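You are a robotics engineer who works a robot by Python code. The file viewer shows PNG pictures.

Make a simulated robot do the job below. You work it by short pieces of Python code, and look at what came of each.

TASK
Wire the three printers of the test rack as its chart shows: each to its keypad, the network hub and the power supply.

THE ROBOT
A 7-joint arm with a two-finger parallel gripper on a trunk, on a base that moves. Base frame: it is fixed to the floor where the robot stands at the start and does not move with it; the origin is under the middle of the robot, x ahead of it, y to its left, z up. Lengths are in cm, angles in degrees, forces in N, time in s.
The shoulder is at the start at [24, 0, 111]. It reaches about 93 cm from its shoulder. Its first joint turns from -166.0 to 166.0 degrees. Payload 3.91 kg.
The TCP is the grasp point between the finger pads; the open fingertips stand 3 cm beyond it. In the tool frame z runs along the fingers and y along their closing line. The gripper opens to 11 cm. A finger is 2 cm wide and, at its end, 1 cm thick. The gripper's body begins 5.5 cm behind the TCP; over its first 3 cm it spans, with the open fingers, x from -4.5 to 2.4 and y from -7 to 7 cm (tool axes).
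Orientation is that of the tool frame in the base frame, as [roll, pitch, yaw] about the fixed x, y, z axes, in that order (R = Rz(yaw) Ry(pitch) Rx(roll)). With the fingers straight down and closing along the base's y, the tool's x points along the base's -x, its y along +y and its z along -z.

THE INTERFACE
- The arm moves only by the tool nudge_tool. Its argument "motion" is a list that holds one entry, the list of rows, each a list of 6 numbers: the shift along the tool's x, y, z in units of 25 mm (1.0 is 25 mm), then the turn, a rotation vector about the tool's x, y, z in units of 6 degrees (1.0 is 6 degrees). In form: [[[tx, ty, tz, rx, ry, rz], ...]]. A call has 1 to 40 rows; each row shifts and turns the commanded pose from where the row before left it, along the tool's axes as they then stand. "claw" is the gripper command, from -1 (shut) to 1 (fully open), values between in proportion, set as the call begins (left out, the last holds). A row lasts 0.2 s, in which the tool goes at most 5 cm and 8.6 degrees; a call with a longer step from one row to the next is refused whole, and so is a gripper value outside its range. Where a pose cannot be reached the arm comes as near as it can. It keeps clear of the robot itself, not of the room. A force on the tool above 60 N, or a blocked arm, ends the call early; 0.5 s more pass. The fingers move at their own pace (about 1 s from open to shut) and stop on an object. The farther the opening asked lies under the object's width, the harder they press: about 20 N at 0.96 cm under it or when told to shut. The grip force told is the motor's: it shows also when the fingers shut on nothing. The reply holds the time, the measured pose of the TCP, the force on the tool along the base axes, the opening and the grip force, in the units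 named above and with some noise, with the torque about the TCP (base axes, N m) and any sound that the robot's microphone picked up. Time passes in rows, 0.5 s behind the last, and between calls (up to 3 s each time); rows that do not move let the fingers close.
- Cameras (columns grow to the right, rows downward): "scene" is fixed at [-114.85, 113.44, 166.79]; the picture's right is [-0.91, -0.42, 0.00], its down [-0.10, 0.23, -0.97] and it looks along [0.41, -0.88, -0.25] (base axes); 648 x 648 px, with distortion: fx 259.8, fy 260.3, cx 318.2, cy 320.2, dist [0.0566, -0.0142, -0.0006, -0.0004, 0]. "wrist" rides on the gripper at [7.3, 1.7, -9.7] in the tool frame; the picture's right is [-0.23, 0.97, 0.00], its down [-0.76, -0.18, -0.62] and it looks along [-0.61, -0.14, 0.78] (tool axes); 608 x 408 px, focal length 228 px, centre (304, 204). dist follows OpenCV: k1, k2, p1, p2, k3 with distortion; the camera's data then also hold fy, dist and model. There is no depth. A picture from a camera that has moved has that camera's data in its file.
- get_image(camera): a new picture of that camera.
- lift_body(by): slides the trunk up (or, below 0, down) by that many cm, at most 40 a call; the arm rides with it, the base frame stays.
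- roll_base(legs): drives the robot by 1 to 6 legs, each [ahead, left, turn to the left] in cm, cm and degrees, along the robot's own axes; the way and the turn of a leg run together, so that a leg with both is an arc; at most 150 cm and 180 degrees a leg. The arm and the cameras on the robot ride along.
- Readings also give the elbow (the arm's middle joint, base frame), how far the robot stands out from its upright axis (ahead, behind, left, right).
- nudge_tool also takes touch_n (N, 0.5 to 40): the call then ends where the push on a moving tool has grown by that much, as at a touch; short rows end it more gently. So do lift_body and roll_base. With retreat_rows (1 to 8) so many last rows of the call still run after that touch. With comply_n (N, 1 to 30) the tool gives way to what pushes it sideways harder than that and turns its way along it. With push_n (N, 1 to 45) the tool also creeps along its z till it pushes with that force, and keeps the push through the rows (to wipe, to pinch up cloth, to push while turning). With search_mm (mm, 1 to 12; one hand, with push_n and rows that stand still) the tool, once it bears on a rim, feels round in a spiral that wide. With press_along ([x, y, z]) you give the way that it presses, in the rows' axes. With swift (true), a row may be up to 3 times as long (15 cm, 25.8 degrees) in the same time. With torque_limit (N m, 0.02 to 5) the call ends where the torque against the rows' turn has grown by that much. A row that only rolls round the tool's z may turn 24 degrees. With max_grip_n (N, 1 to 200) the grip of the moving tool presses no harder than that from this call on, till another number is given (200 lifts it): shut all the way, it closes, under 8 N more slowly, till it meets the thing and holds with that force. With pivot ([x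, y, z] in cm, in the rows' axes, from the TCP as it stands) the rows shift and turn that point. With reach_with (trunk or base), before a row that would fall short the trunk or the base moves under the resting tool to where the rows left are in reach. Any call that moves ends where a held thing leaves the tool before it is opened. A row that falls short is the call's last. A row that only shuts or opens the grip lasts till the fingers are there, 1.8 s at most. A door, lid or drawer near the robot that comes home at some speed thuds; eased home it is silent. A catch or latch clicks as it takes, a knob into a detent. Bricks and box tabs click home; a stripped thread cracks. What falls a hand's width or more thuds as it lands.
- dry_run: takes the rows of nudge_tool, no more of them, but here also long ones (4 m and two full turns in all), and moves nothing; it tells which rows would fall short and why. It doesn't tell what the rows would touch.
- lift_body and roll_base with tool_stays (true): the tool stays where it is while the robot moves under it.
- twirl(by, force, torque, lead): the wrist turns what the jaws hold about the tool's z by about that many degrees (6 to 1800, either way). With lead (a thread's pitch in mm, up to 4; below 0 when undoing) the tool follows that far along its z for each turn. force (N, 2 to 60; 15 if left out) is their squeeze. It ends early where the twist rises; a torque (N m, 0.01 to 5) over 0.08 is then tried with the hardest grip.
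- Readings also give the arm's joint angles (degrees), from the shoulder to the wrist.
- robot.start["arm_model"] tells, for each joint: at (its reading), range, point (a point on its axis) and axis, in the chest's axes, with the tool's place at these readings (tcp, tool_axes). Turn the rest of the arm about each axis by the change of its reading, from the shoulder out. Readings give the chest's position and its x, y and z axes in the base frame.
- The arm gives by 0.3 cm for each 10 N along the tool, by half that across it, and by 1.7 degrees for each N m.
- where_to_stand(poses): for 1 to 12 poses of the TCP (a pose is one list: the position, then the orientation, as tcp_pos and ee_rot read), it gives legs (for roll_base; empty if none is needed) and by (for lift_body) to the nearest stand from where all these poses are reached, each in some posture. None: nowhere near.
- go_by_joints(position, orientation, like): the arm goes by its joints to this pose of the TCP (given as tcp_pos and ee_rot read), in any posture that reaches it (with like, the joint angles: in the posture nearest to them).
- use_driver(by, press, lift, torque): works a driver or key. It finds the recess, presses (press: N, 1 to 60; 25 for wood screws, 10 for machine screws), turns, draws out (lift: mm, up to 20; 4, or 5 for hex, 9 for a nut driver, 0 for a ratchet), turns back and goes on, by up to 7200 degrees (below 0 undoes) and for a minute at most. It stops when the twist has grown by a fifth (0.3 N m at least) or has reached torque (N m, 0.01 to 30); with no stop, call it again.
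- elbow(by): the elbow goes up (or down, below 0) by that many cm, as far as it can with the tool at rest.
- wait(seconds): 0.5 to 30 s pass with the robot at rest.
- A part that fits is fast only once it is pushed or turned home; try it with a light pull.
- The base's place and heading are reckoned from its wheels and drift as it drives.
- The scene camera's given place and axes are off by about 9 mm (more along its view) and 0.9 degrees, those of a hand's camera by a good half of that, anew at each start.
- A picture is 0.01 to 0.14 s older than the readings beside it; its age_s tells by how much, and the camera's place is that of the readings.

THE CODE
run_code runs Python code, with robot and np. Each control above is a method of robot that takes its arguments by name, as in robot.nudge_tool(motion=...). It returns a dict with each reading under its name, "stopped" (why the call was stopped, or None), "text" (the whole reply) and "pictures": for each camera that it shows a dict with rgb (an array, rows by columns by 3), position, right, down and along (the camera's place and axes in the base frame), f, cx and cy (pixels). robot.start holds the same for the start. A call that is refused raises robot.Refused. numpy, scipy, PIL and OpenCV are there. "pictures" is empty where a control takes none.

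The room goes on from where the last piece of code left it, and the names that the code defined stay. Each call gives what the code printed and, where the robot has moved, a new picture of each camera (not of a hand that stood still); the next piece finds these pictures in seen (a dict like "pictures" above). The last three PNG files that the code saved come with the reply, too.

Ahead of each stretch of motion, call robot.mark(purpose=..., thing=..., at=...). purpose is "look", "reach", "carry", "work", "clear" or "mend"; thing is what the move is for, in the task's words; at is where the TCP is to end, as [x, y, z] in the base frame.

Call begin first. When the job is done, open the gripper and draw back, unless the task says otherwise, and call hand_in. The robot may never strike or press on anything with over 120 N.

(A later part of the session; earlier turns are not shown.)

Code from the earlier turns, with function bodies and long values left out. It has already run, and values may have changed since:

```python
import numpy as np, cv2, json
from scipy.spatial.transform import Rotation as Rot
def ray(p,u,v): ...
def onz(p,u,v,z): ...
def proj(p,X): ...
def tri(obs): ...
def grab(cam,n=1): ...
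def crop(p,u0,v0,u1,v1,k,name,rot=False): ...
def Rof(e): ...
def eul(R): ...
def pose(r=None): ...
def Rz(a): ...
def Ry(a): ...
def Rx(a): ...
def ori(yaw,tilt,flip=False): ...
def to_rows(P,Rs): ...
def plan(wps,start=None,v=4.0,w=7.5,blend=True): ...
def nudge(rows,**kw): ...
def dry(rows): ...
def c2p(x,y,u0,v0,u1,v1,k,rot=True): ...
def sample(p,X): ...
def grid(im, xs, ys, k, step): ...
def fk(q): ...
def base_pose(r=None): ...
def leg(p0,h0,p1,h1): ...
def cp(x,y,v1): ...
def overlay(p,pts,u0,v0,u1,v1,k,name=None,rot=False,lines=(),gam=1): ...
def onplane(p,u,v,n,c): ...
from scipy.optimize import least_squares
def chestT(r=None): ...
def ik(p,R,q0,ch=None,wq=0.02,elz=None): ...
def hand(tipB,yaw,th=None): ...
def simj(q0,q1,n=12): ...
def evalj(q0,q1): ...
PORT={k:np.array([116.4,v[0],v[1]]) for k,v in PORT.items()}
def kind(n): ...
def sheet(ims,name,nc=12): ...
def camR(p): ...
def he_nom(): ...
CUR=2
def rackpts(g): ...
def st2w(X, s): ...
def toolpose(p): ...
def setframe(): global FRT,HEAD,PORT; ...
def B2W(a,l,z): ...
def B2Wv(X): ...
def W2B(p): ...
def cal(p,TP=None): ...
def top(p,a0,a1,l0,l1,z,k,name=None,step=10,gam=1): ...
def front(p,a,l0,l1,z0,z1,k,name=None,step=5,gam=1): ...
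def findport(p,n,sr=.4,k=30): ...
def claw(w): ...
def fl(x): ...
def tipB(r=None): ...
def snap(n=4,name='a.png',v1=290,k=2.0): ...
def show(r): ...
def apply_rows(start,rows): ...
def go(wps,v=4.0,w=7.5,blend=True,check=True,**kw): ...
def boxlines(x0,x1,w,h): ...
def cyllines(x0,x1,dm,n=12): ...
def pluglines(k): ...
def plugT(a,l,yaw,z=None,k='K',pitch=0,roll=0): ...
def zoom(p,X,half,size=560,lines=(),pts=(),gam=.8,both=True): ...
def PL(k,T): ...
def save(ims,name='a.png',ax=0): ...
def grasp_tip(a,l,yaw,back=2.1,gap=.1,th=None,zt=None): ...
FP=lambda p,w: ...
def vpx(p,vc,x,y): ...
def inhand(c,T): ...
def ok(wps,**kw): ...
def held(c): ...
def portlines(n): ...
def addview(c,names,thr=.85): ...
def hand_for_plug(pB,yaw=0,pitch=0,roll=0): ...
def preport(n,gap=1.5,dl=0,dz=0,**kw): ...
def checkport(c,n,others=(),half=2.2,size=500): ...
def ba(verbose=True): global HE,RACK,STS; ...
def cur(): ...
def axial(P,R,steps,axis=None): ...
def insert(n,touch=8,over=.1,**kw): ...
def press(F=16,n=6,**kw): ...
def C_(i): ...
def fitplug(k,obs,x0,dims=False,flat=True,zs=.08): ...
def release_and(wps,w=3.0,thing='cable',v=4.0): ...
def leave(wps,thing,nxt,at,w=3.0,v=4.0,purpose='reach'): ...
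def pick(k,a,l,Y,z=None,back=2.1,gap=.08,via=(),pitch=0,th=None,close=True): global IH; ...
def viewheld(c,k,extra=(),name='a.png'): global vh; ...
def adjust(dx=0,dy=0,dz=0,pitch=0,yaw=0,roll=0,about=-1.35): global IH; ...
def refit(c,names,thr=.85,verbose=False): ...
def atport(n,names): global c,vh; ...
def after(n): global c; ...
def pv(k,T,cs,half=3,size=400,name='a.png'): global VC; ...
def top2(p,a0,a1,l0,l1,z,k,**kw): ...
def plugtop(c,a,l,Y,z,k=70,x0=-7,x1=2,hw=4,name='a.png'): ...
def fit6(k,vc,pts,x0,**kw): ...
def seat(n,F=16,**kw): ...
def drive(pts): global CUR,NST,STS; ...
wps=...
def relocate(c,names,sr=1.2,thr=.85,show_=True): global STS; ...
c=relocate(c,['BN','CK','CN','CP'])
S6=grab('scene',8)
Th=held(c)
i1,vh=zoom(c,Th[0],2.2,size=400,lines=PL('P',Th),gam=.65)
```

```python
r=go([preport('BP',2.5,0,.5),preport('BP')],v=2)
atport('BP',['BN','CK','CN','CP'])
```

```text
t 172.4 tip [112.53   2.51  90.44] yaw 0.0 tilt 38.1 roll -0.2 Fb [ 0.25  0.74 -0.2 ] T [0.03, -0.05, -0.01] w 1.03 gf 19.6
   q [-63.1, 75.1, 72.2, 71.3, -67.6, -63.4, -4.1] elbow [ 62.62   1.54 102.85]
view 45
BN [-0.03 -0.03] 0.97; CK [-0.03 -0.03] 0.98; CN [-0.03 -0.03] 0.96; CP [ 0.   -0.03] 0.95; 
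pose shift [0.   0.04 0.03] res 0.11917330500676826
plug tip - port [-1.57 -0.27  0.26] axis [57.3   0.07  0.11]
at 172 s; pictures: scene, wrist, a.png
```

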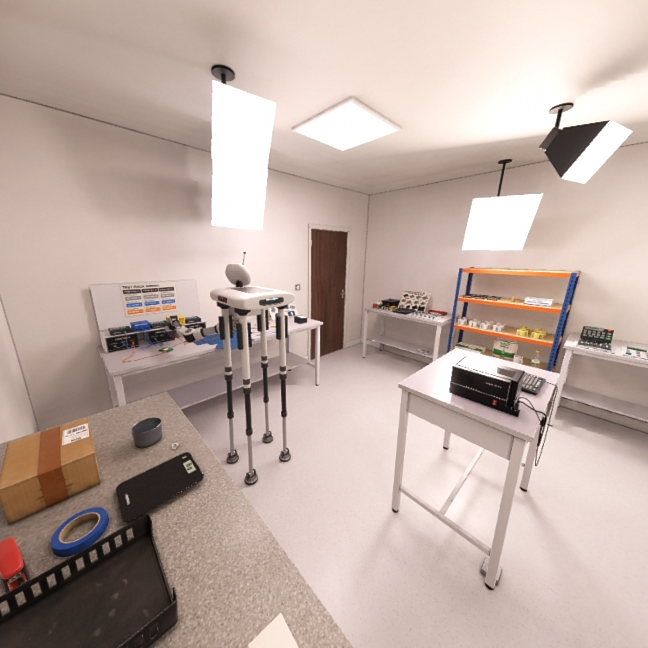

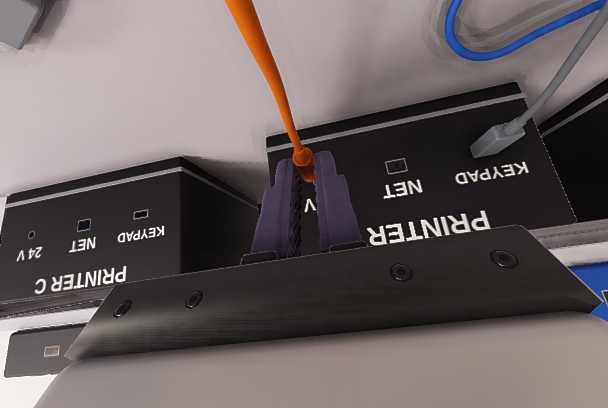

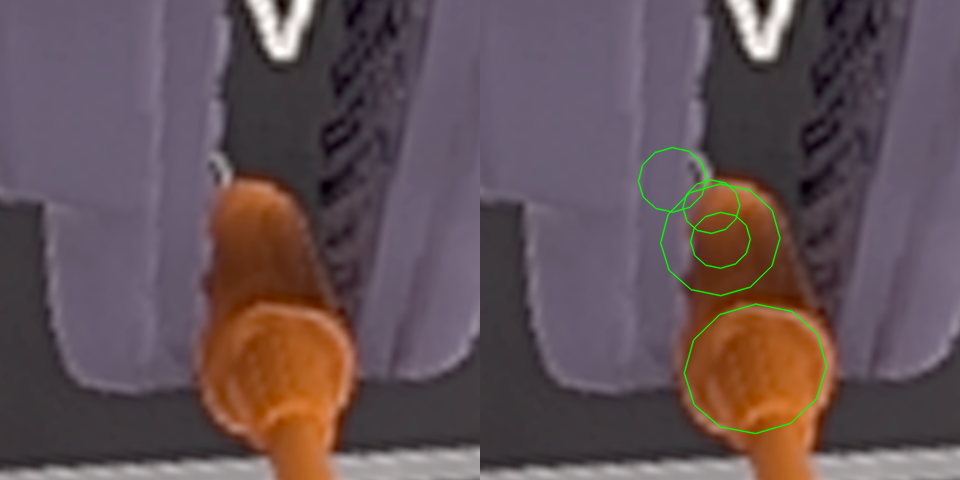

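```python
robot.mark(purpose='work',thing='power cable into printer B, 24 V port',at=fl(hand_for_plug(PORT['BP'])[0]))
print(seat('BP',dz=-.03,dl=-.02)); after('BP')
```

```text
t 175.4 tip [114.84   2.63  90.25] yaw -0.0 tilt 37.8 roll -0.0 Fb [ 0.92 -0.71  0.1 ] T [-0.01, -0.02, -0.03] w 1.03 gf 20.0
   q [-58.8, 76.0, 71.0, 64.2, -68.2, -62.6, -1.0] elbow [ 64.68   0.19 103.73]
    stopped in row 12: the force on the tool changed by as much as was asked; the commanded pose now lies on the row's line, as far along as the tool got
body front - port [-0.18 -0.16  0.07]
t 176.8 tip [115.08   2.7   90.21] yaw -0.2 tilt 36.9 roll -0.2 Fb [-13.72  -4.17   0.3 ] T [0.02, 0.31, -0.12] w 1.02 gf 20.1
   q [-57.2, 76.5, 70.5, 61.6, -68.9, -63.2, 0.3] elbow [ 65.58  -0.53 103.97]
    mean force: [-9.73, -0.05, -0.02]
    heard: snap
body front - port [ 0.05 -0.09  0.01]
True
view 46
at 177 s; pictures: scene, wrist, a.png
```

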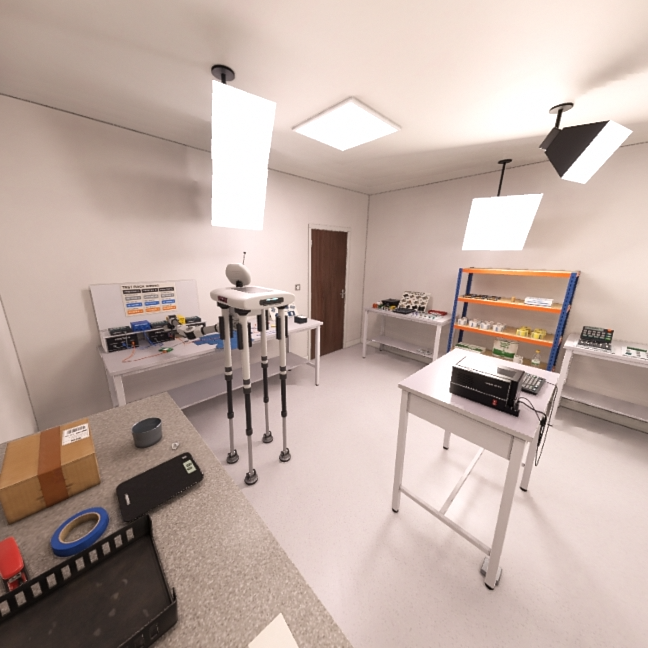

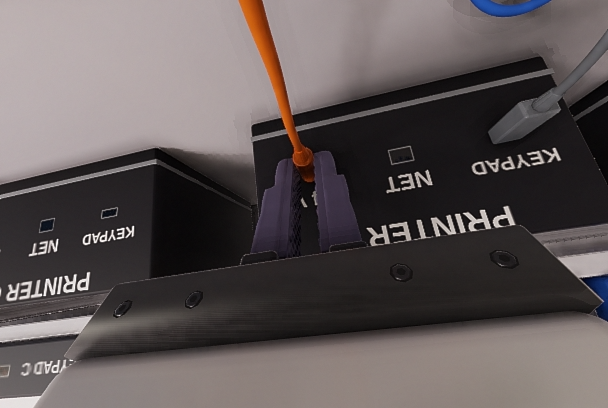

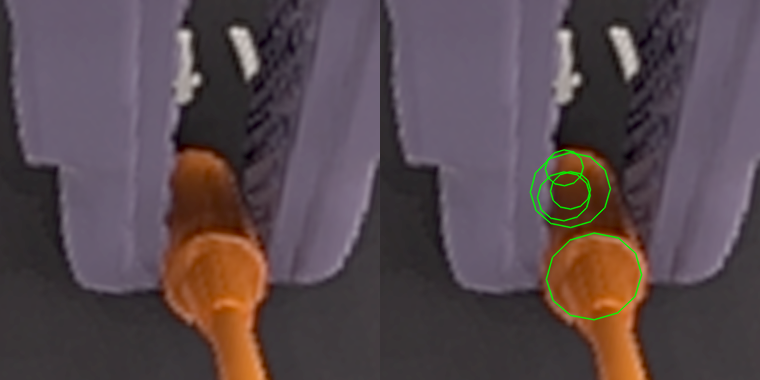

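```python
r=leave([hand((104,0,100),-15),hand((90,-8,106),-65,22)],'power cable of printer B','network cable of printer B',hand((78,-96,85.7),-90)[0],w=3.0)
c=snap(name=None); top(c,68,120,-75,10,85.4,14,'a.png',step=5);
```

```text
t 181.1 tip [ 90.33  -8.03 105.56] yaw -64.7 tilt 22.1 roll 0.8 Fb [-0.19 -0.61  0.2 ] T [0.03, 0.0, -0.04] w 3.05 gf 0.1
   q [-77.0, 87.5, 62.9, 95.3, -105.7, -100.8, 42.2] elbow [ 54.66   6.24 110.81]
view 47
at 181 s; pictures: scene, wrist, a.png
```

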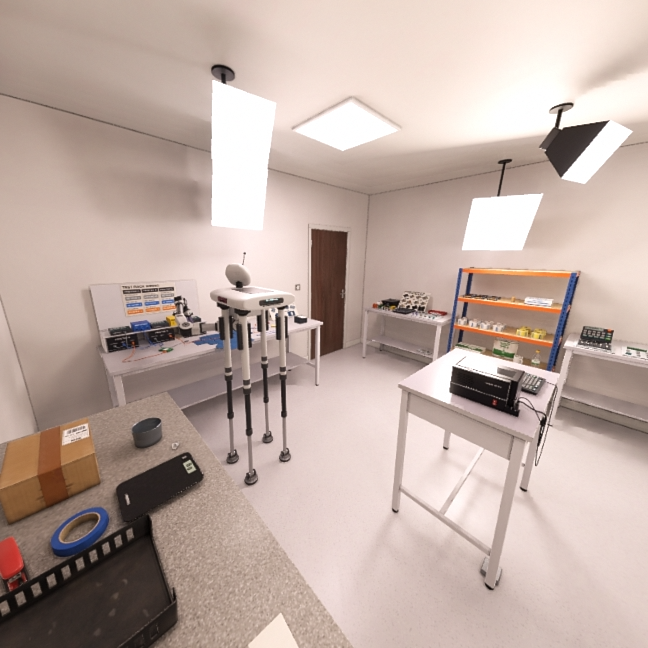

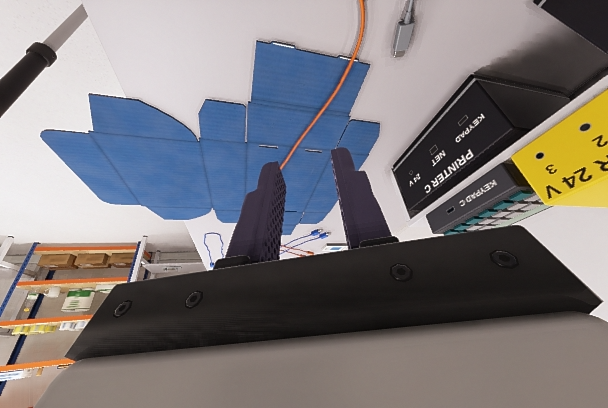

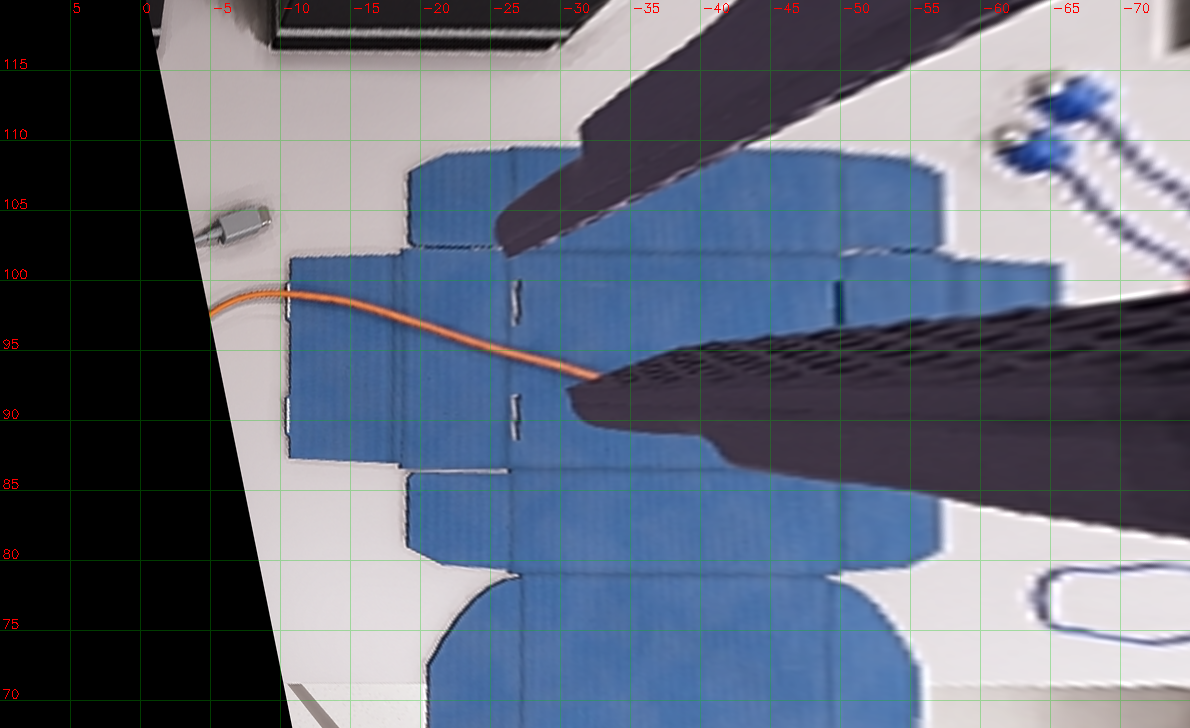

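```python
Y=-93; gt=grasp_tip(73.6,-97.3,Y)
r=go([hand((80,-60,102),-85,32),hand(gt+[0,0,5.5],Y)],v=4.5)
c=snap(name=None); pv('N',plugT(73.6,-97.3,Y,k='N'),[c]); top(c,68,95,-105,-85,85.4,20,'b.png',step=5);
```

```text
t 186.0 tip [ 73.38 -95.62  91.06] yaw -92.9 tilt 37.9 roll 0.2 Fb [-0.75 -0.29  0.2 ] T [0.02, -0.03, 0.03] w 3.05 gf 0.0
   q [22.3, 83.3, 84.5, 76.3, -78.3, -56.0, -6.0] elbow [ 75.74 -45.04 107.72]
view 48
at 186 s; pictures: scene, wrist, a.png, b.png
```

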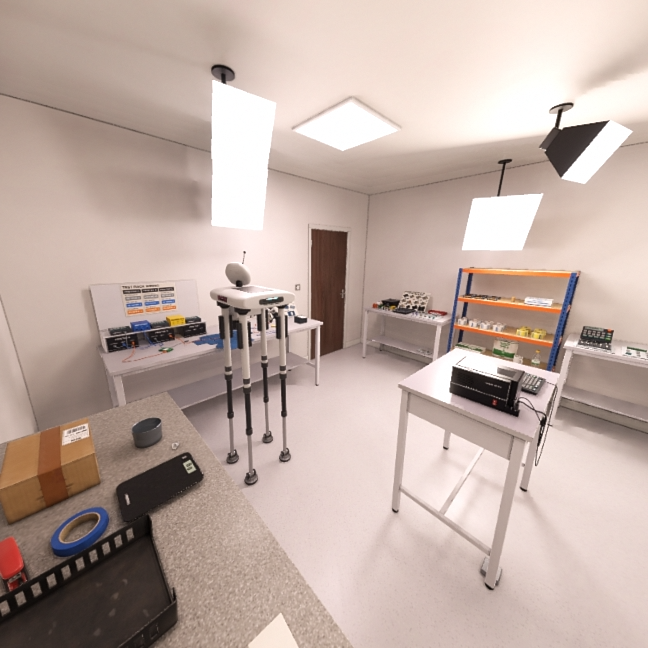

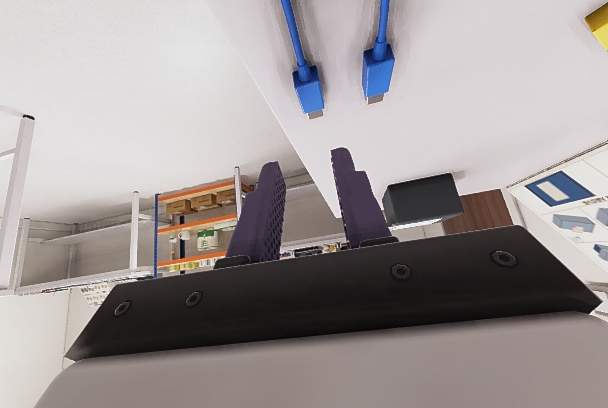

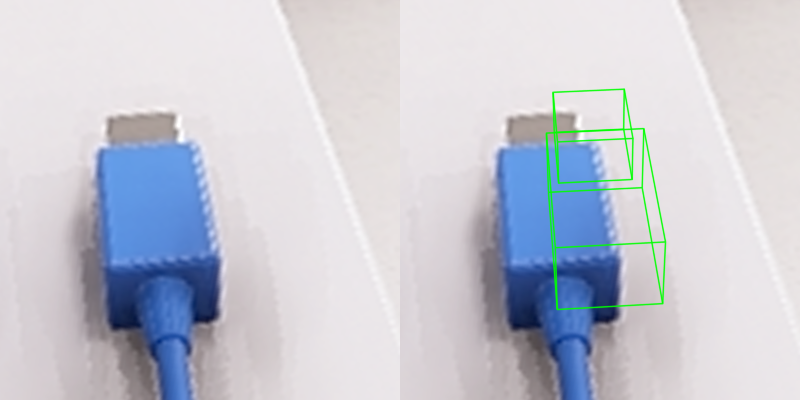

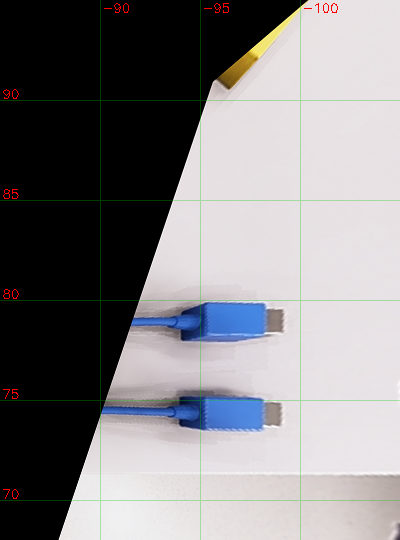

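```python
x=fit6('N',VC[0],[(97,148),(198,143),(104,264),(221,258),(110,329),(219,321)],[74,-97,-92],zs=.03)
r=robot.wait(seconds=.5); print(tipB(r),tipB())
r=pick('N',x[0],x[1],x[2],gap=.06)
```

```text
fit [ 74.35 -97.01 -91.45   0.     0.07   0.02   2.7    1.5    1.15] rms 0.3852689418356588
[ 73.44 -95.6   91.05] [ 73.38 -95.62  91.06]
t 189.2 tip [ 74.59 -95.8   85.84] yaw -92.1 tilt 38.1 roll 0.2 Fb [0.45 0.5  0.7 ] T [-0.03, 0.0, -0.01] w 3.05 gf 0.2
   q [22.7, 79.8, 87.0, 73.4, -76.3, -52.0, -4.7] elbow [ 75.03 -45.24 104.85]
t 190.2 tip [ 74.61 -95.78  85.82] yaw -91.9 tilt 38.5 roll -0.2 Fb [-0.58 -0.44  0.1 ] T [0.0, -0.01, -0.03] w 1.49 gf 20.2
   q [22.5, 79.5, 86.9, 73.5, -76.4, -51.7, -4.5] elbow [ 75.13 -45.03 105.05]
    mean force: [0.05, -0.17, 0.25]
view 49
IH [-0.83  0.    3.86]
at 190 s; pictures: scene, wrist, a.png
```

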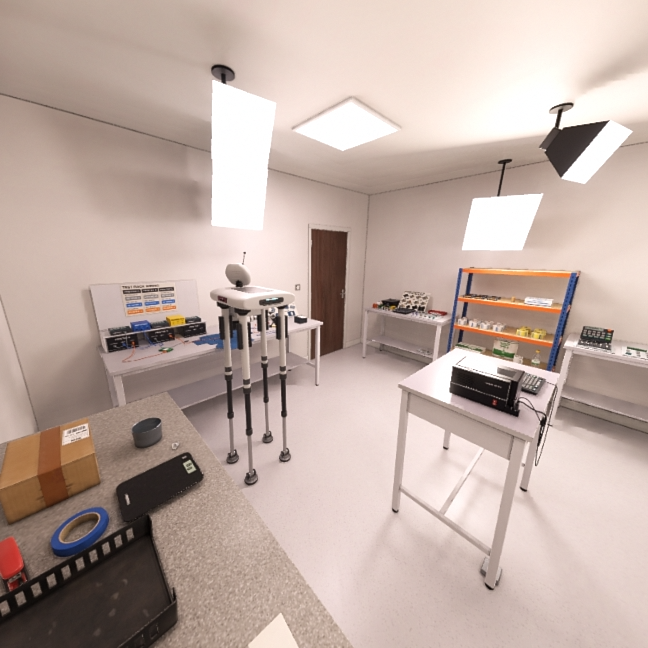

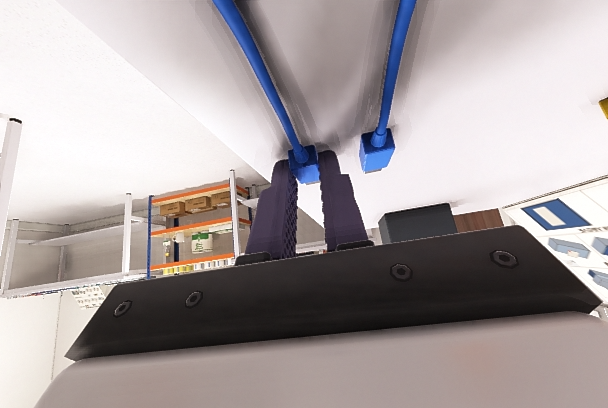

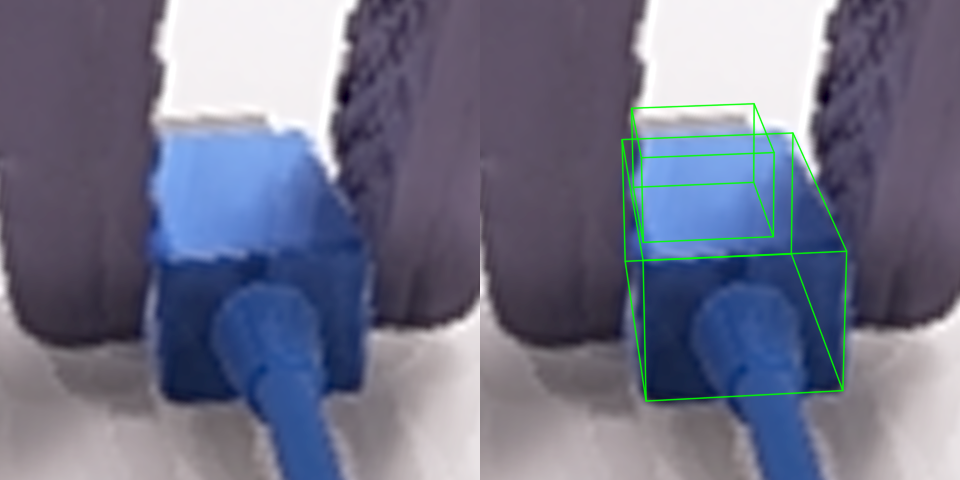

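```python
adjust(dy=.04,dz=.03)
robot.mark(purpose='carry',thing='network cable to printer B, NET port',at=fl(hand_for_plug(PORT['BN'])[0]))
wps=[hand((76,-93,96),-87),hand((81,-80,115),-50),hand((85,-52,122),-10),hand((92,-22,122),10),hand((102,-1,117),15),hand((107,8,100),8),preport('BN',4,0,1.5),preport('BN')]
print(len(plan(wps,start=cur(),v=4.2)),ok(wps,v=4.2)[1])
r=go(wps,v=4.2)
atport('BN',['CK','CN','CP'])
S6=grab('scene',8);crop(S6,125,315,245,365,11,'b.png')
```

```text
37 every row is in reach
t 198.0 tip [111.94   8.84  90.92] yaw 0.2 tilt 38.4 roll 0.7 Fb [-0.15  0.37  0.2 ] T [-0.02, 0.02, -0.03] w 1.48 gf 19.2
   q [-63.2, 74.9, 67.5, 62.7, -69.4, -63.7, 6.8] elbow [ 62.28   1.63 102.76]
view 50
CK [-0.2  0.1] 0.96; CN [-0.23  0.1 ] 0.95; CP [0.27 0.4 ] 0.0; 
pose shift [ 0.07  0.07 -0.1 ] res 0.06709140571453531
plug tip - port [-1.94  0.14  0.63] axis [57.3   0.21  0.03]
at 201 s; pictures: scene, wrist, a.png, b.png
```

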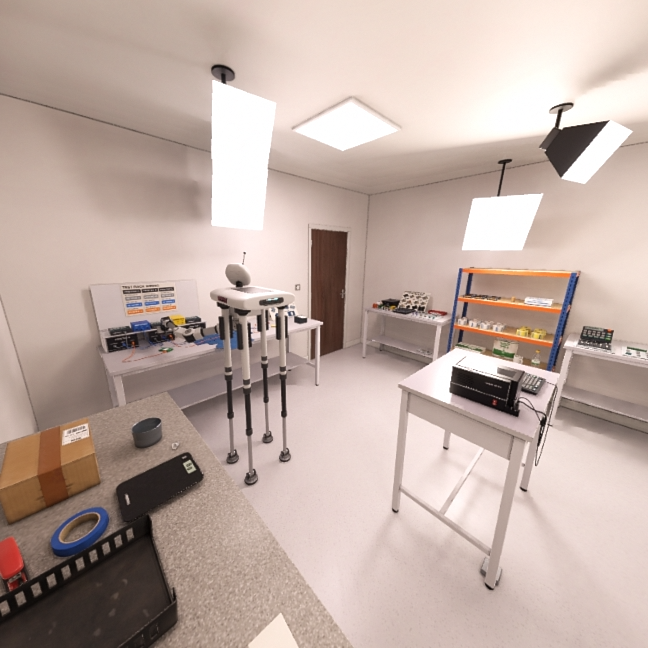

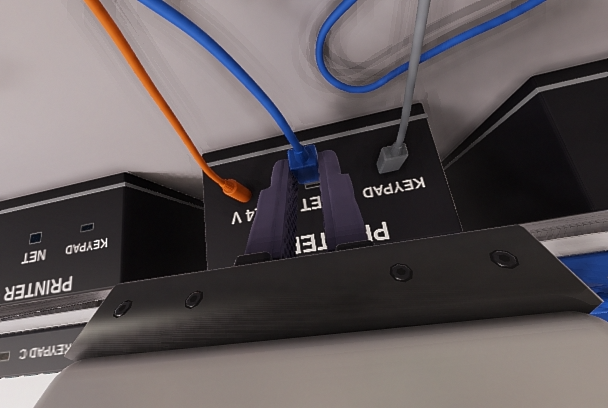

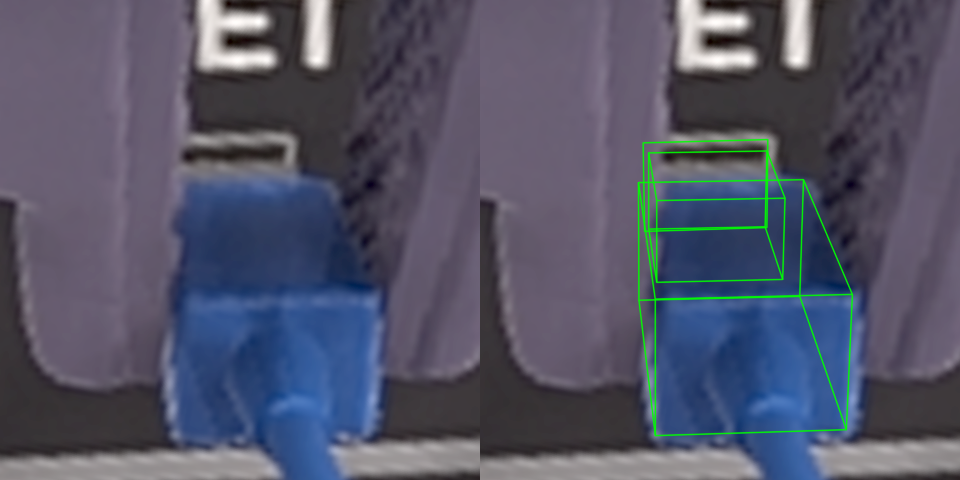

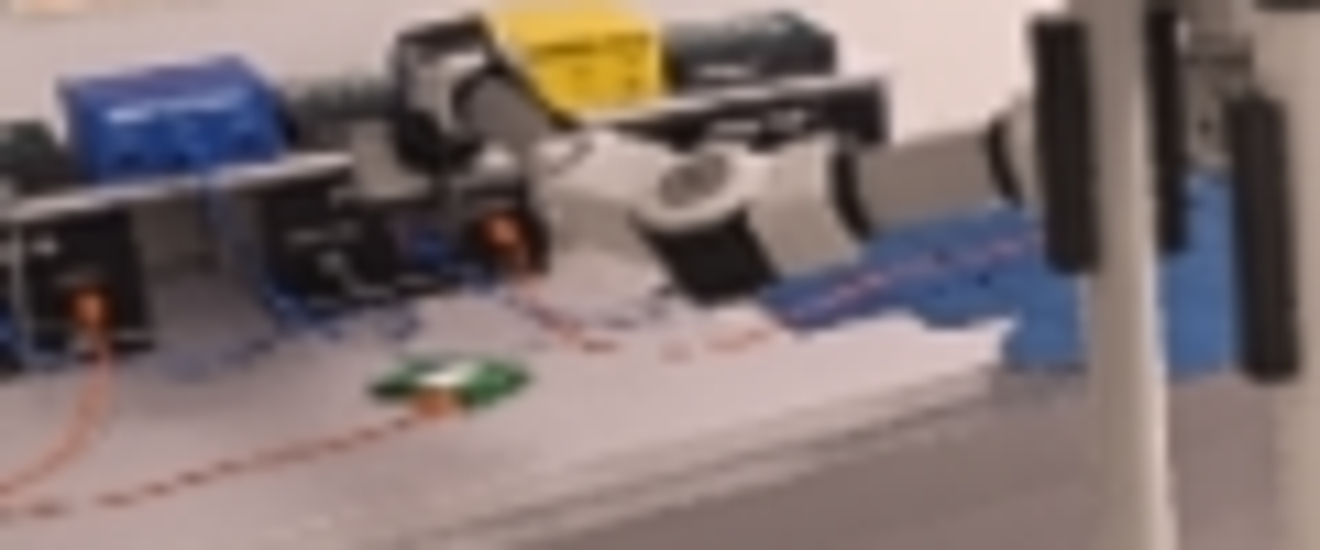

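```python
robot.mark(purpose='work',thing='network cable into printer B, NET port',at=fl(hand_for_plug(PORT['BN'])[0]))
print(seat('BN',dz=.07,dl=-.04)); after('BN')
```

```text
t 205.0 tip [114.93   8.73  90.05] yaw 0.0 tilt 37.8 roll -0.3 Fb [-0.7   0.15 -1.2 ] T [0.03, 0.0, 0.05] w 1.48 gf 19.8
   q [-56.5, 76.8, 66.7, 51.3, -72.2, -61.8, 11.3] elbow [ 65.58  -0.36 104.57]
    stopped in row 16: the force on the tool changed by as much as was asked; the commanded pose now lies on the row's line, as far along as the tool got
body front - port [-0.33 -0.05 -0.05]
t 206.4 tip [115.39   8.74  90.14] yaw -0.0 tilt 37.8 roll -0.4 Fb [-12.94  -2.04  -0.7 ] T [0.08, 0.31, -0.07] w 1.48 gf 20.0
   q [-55.0, 77.2, 66.2, 48.7, -72.5, -61.7, 12.4] elbow [ 66.56  -1.38 104.69]
    mean force: [-8.16, 2.42, -0.98]
    heard: snap
body front - port [ 0.13 -0.03  0.04]
True
view 51
at 206 s; pictures: scene, wrist, a.png
```

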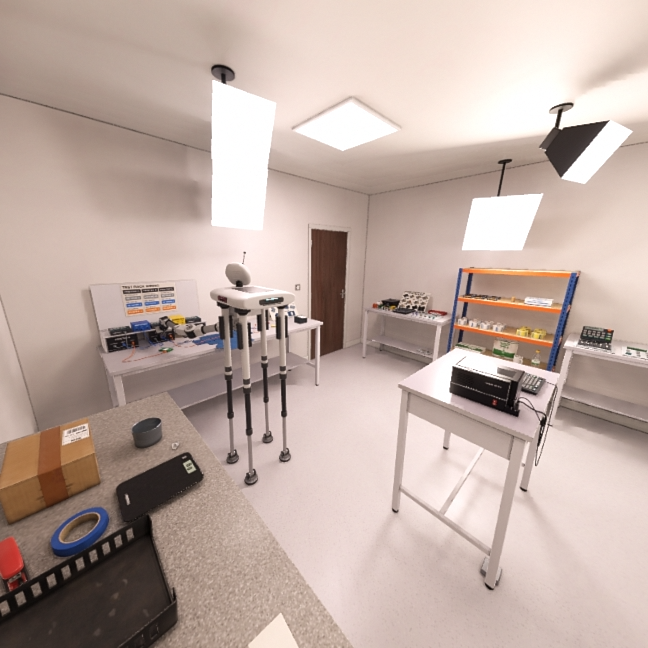

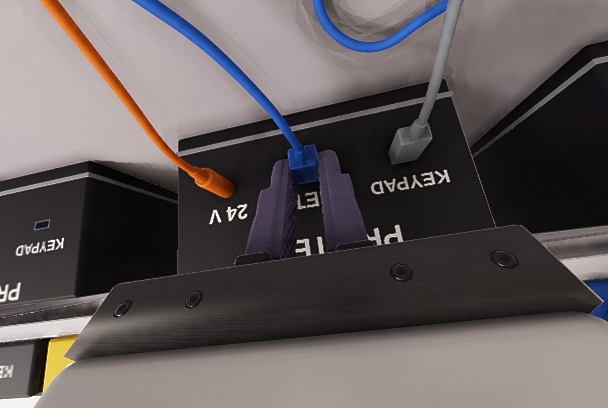

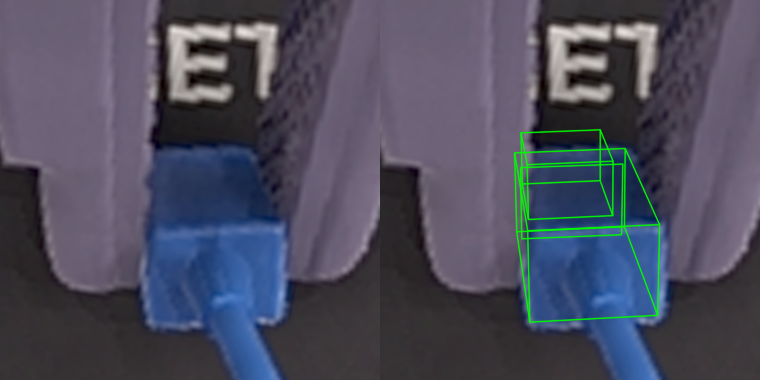

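```python
r=leave([hand((104,6,99),0,33),hand((86,-2,108),-8,10)],'network cable of printer B','power cable of printer A, free end',hand((88,16,85.7),-20)[0],w=2.6)
c=snap(name=None); top(c,75,118,-55,45,85.4,14,'a.png',step=5);
```

```text
t 210.5 tip [ 86.45  -2.17 107.68] yaw -7.9 tilt 10.8 roll 0.3 Fb [-0.2  -1.15  0.5 ] T [0.04, -0.02, -0.05] w 2.61 gf 0.0
   q [-86.2, 98.5, 68.1, 102.6, -101.2, -98.6, -11.6] elbow [ 49.22   6.85 118.15]
view 52
at 211 s; pictures: scene, wrist, a.png
```

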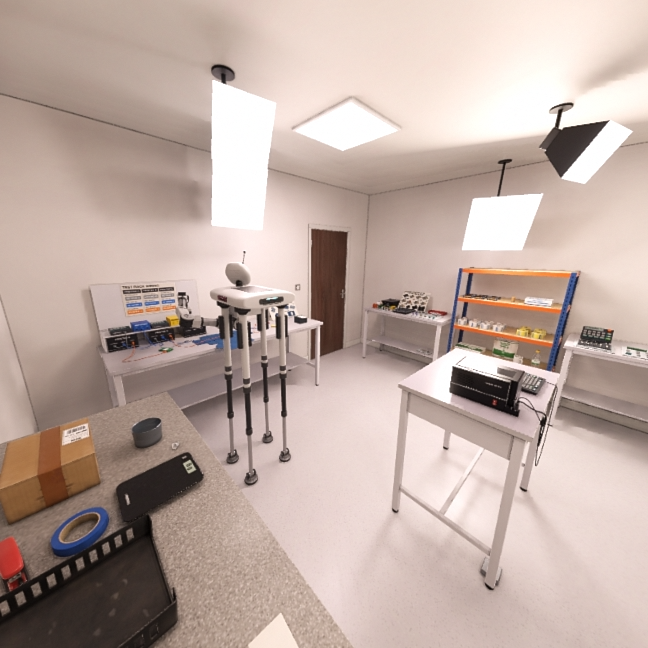

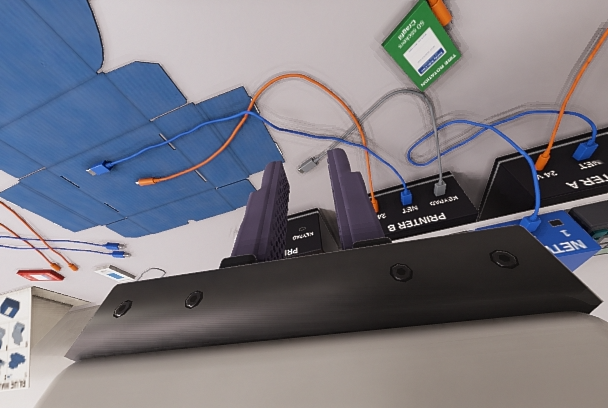

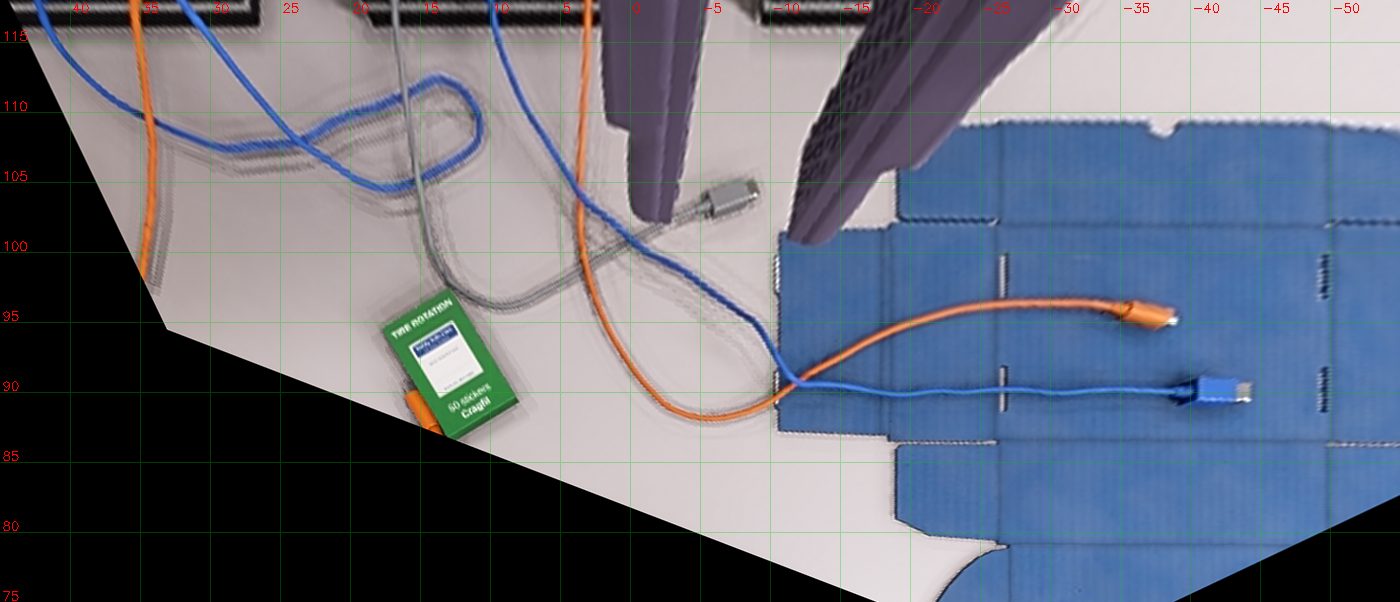

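```python
c52=c
Y=-70; gt=grasp_tip(104.2,-8.0,Y)
robot.mark(purpose='reach',thing='keypad cable of printer B, free end',at=fl(hand(gt,Y)[0]))
r=go([hand(gt+[0,0,6.5],Y)],claw=claw(2.9))
c=snap(k=1.8); pv('K',plugT(104.2,-8,Y,k='K'),[c],name='b.png')
```

```text
t 213.2 tip [103.5   -6.79  92.21] yaw -70.0 tilt 38.1 roll -0.2 Fb [0.04 0.45 0.2 ] T [0.02, -0.02, 0.0] w 2.91 gf 0.1
   q [-61.2, 77.9, 69.0, 62.1, -105.5, -90.1, 69.8] elbow [ 63.46   1.4  104.32]
view 53
at 213 s; pictures: scene, wrist, a.png, b.png
```

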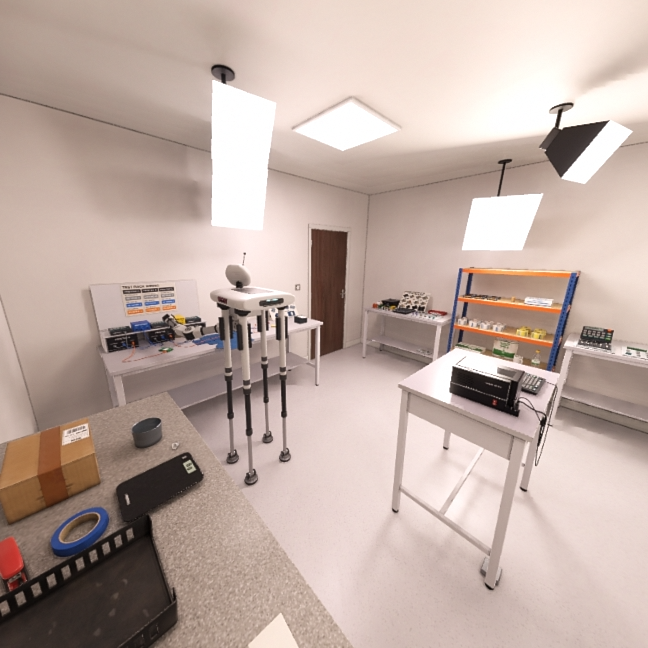

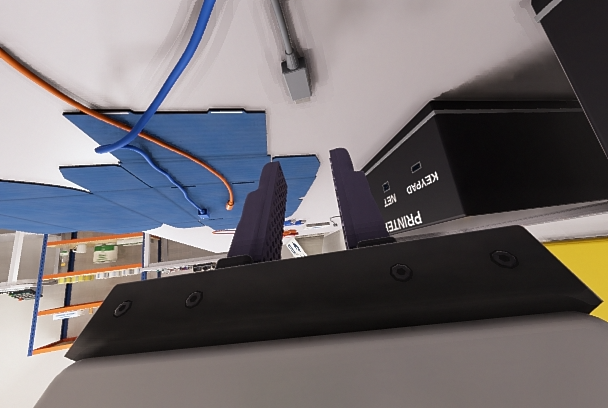

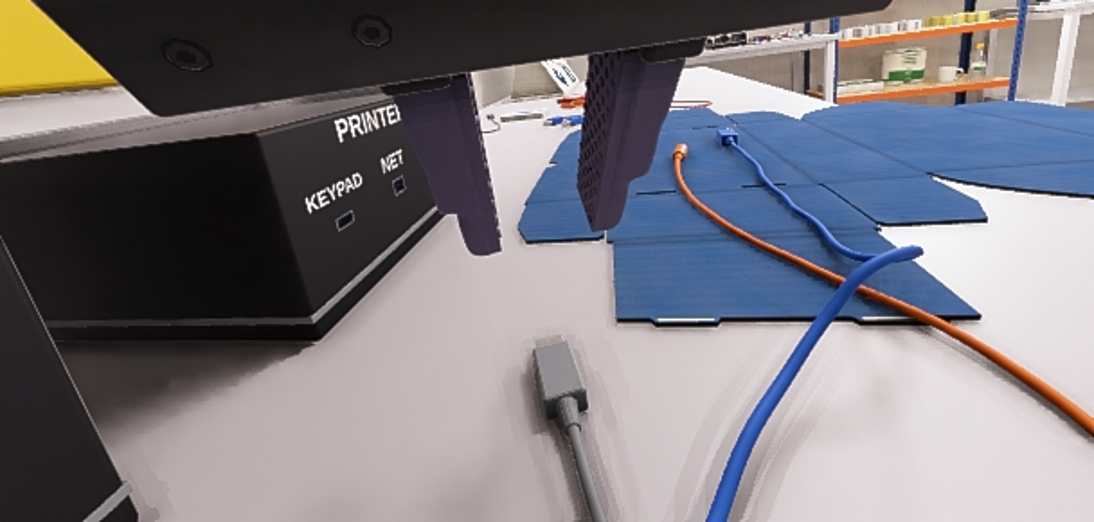

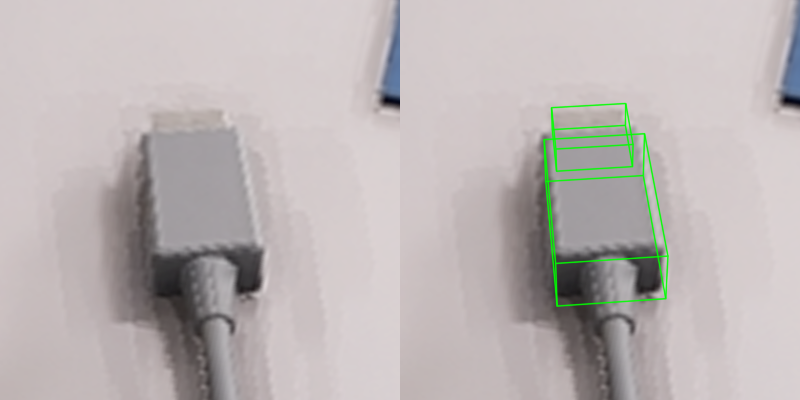

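```python
x=fit6('K',VC[0],[(145,132),(240,126),(150,254),(264,246),(154,298),(262,290)],[104.2,-8,-70],zs=.03)
r=pick('K',x[0],x[1],x[2],gap=.08)
```

```text
fit [104.27  -8.16 -70.44   0.     0.01  -0.04   2.7    1.55   0.85] rms 0.3970837101202478
t 216.4 tip [103.83  -6.9   85.83] yaw -70.4 tilt 38.1 roll -0.2 Fb [-0.23 -0.52 -0.6 ] T [-0.03, 0.01, -0.03] w 2.91 gf 0.0
   q [-60.5, 73.0, 71.1, 59.9, -102.6, -86.9, 74.3] elbow [ 63.52   0.35 101.25]
t 217.2 tip [103.82  -6.89  85.83] yaw -70.4 tilt 38.1 roll -0.2 Fb [-0.03  0.63  0.7 ] T [-0.02, 0.03, -0.01] w 1.5 gf 19.7
   q [-60.5, 73.0, 71.1, 59.9, -102.5, -86.9, 74.2] elbow [ 63.52   0.35 101.25]
    mean force: [0.11, -0.04, 0.07]
view 54
IH [-0.8   0.    4.13]
at 217 s; pictures: scene, wrist, a.png
```

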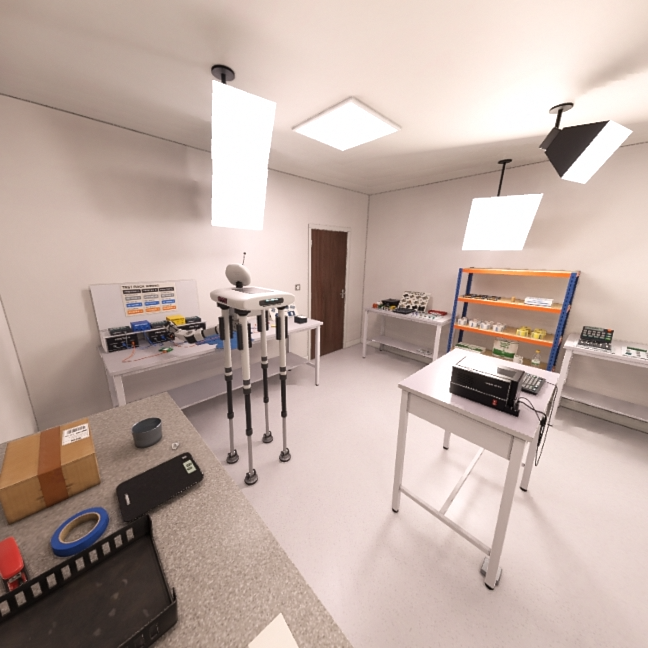

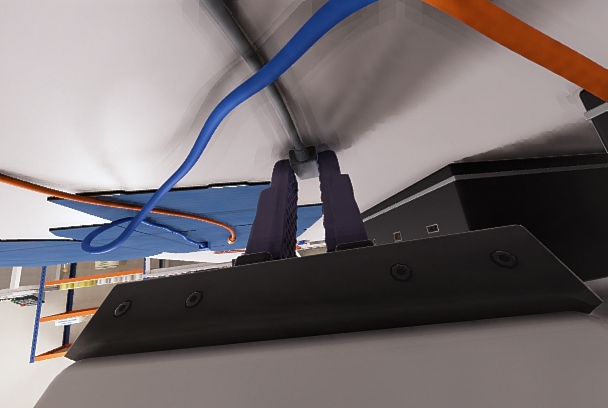

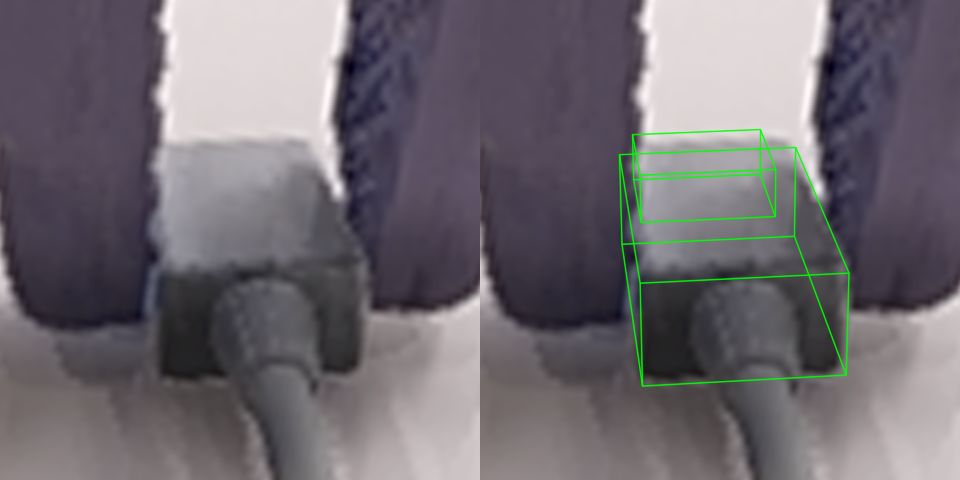

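```python
adjust(dx=.05,dy=.04,dz=.05)
robot.mark(purpose='carry',thing='keypad cable to keypad B',at=fl(hand_for_plug(PORT['KB'])[0]))
r=go([hand((104,-3,93),-60),hand((105,3.5,99),-25),preport('KB',5,0,.3,yaw=-3),preport('KB')],v=2.4)
atport('KB',['P1','P2','P3','KC','CK'])
```

```text
t 220.5 tip [112.51   6.82 100.58] yaw -0.3 tilt 38.2 roll 0.1 Fb [-0.96  0.27 -0.5 ] T [-0.03, 0.03, 0.01] w 1.5 gf 20.3
   q [-62.6, 86.2, 71.4, 62.9, -79.3, -66.5, 2.4] elbow [ 62.88   1.88 110.43]
view 55
P1 [-0.1   0.07] 0.98; P2 [-0.13  0.07] 0.98; P3 [-0.13  0.03] 0.99; KC [-0.17  0.03] 0.87; CK [-0.17  0.  ] 0.95; 
pose shift [ 0.04  0.08 -0.08] res 0.2024006684223707
plug tip - port [-1.49  0.06 -0.11] axis [57.3 -0.3  0.1]
at 221 s; pictures: scene, wrist, a.png
```

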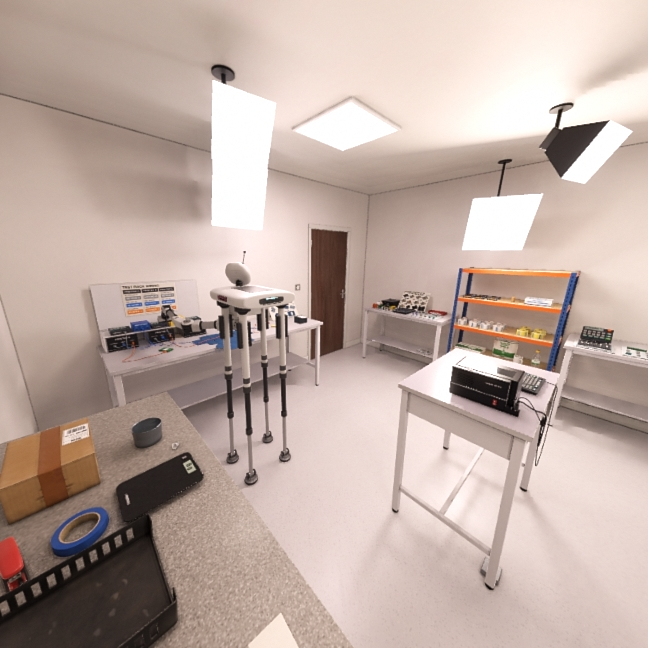

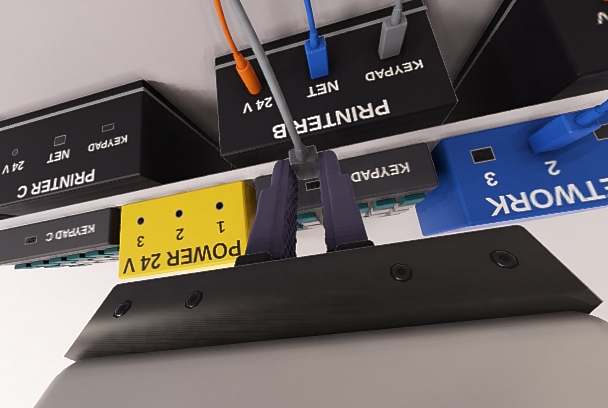

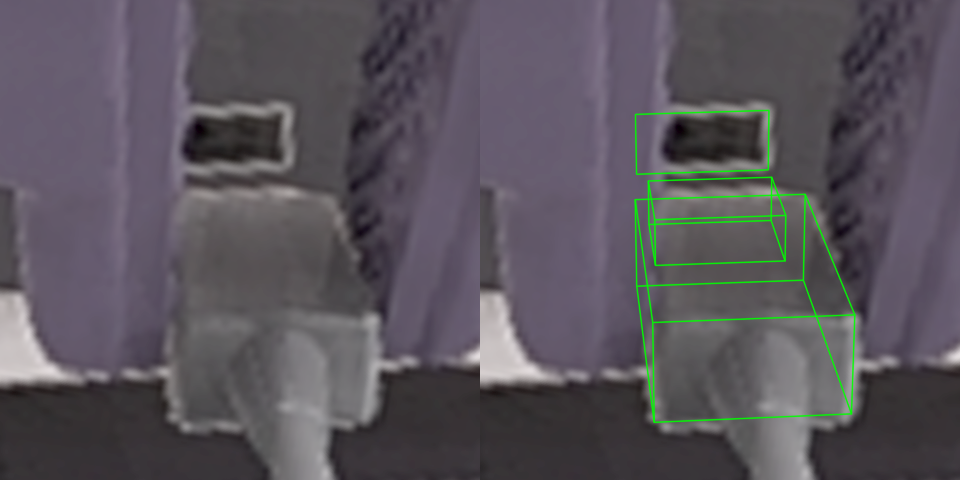

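```python
robot.mark(purpose='work',thing='keypad cable into keypad B',at=fl(hand_for_plug(PORT['KB'])[0]))
print(seat('KB',dz=.04,dl=-.01)); after('KB')
```

```text
t 223.8 tip [114.8    6.76 100.59] yaw 0.3 tilt 38.1 roll 0.1 Fb [-0.74  0.25  0.4 ] T [0.04, 0.04, 0.01] w 1.5 gf 19.6
   q [-57.9, 86.9, 70.5, 55.8, -79.0, -66.1, 4.6] elbow [ 65.61   0.36 110.97]
    stopped in row 13: the force on the tool changed by as much as was asked; the commanded pose now lies on the row's line, as far along as the tool got
body front - port [-0.26  0.    0.01]
t 225.2 tip [115.25   6.81 100.66] yaw 0.3 tilt 37.4 roll -0.0 Fb [-13.61  -1.44   0.3 ] T [0.07, 0.31, -0.05] w 1.5 gf 20.0
   q [-56.1, 87.4, 70.2, 52.7, -79.3, -66.8, 5.9] elbow [ 66.56  -0.41 111.31]
    mean force: [-8.05, 2.93, -0.44]
    heard: snap
body front - port [0.18 0.05 0.06]
True
view 56
at 225 s; pictures: scene, wrist, a.png
```

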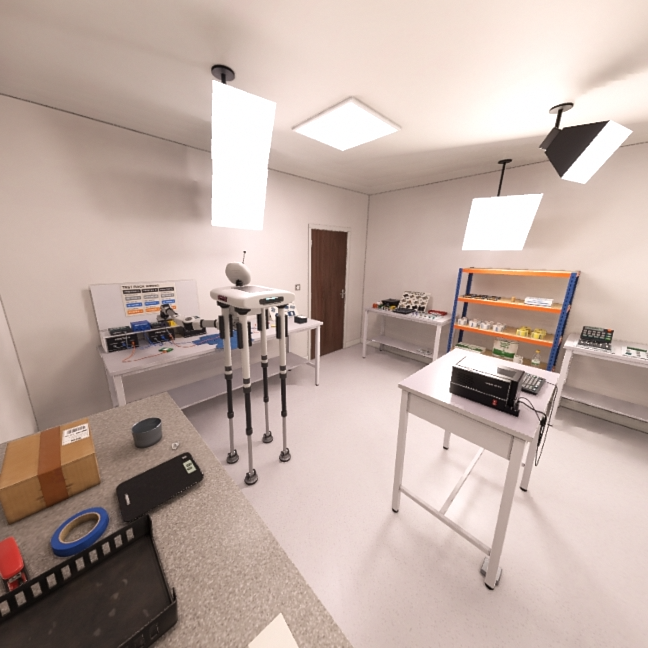

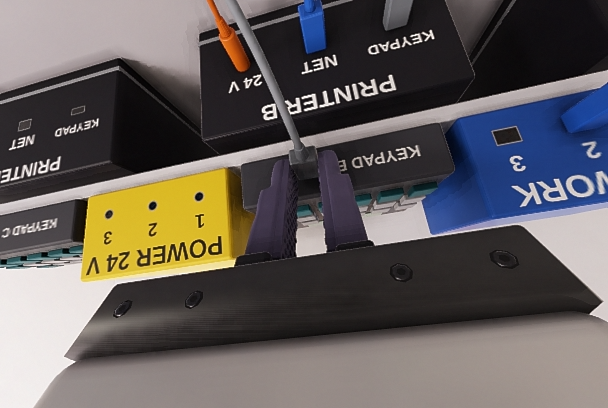

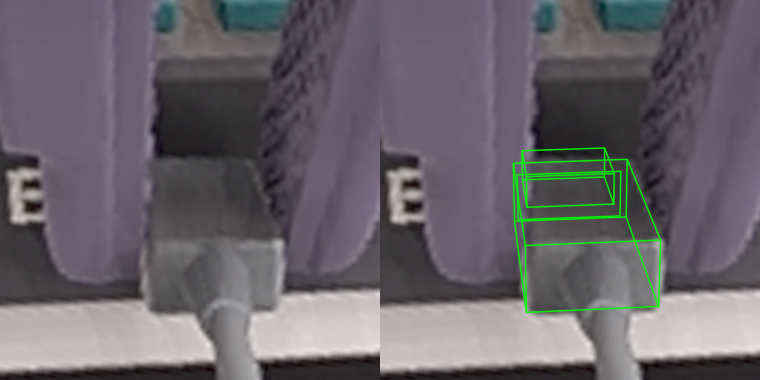

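```python
Y=25; gt=grasp_tip(89.7,15.6,Y)
r=leave([hand((100,10,105),10),hand(gt+[0,0,7],Y)],'keypad cable of printer B','power cable of printer A, free end',hand(gt,Y)[0],w=2.6)
c=snap(k=1.8); top(c,80,98,6,24,85.6,40,'b.png',step=1);
```

```text
t 229.0 tip [89.09 14.9  92.6 ] yaw 25.1 tilt 38.9 roll -0.4 Fb [-1.41 -0.23  0.9 ] T [-0.01, 0.01, 0.0] w 2.62 gf 0.0
   q [-100.2, 73.4, 77.7, 105.7, -59.7, -70.8, -27.3] elbow [ 40.87   6.2  101.66]
view 57
at 229 s; pictures: scene, wrist, a.png, b.png
```

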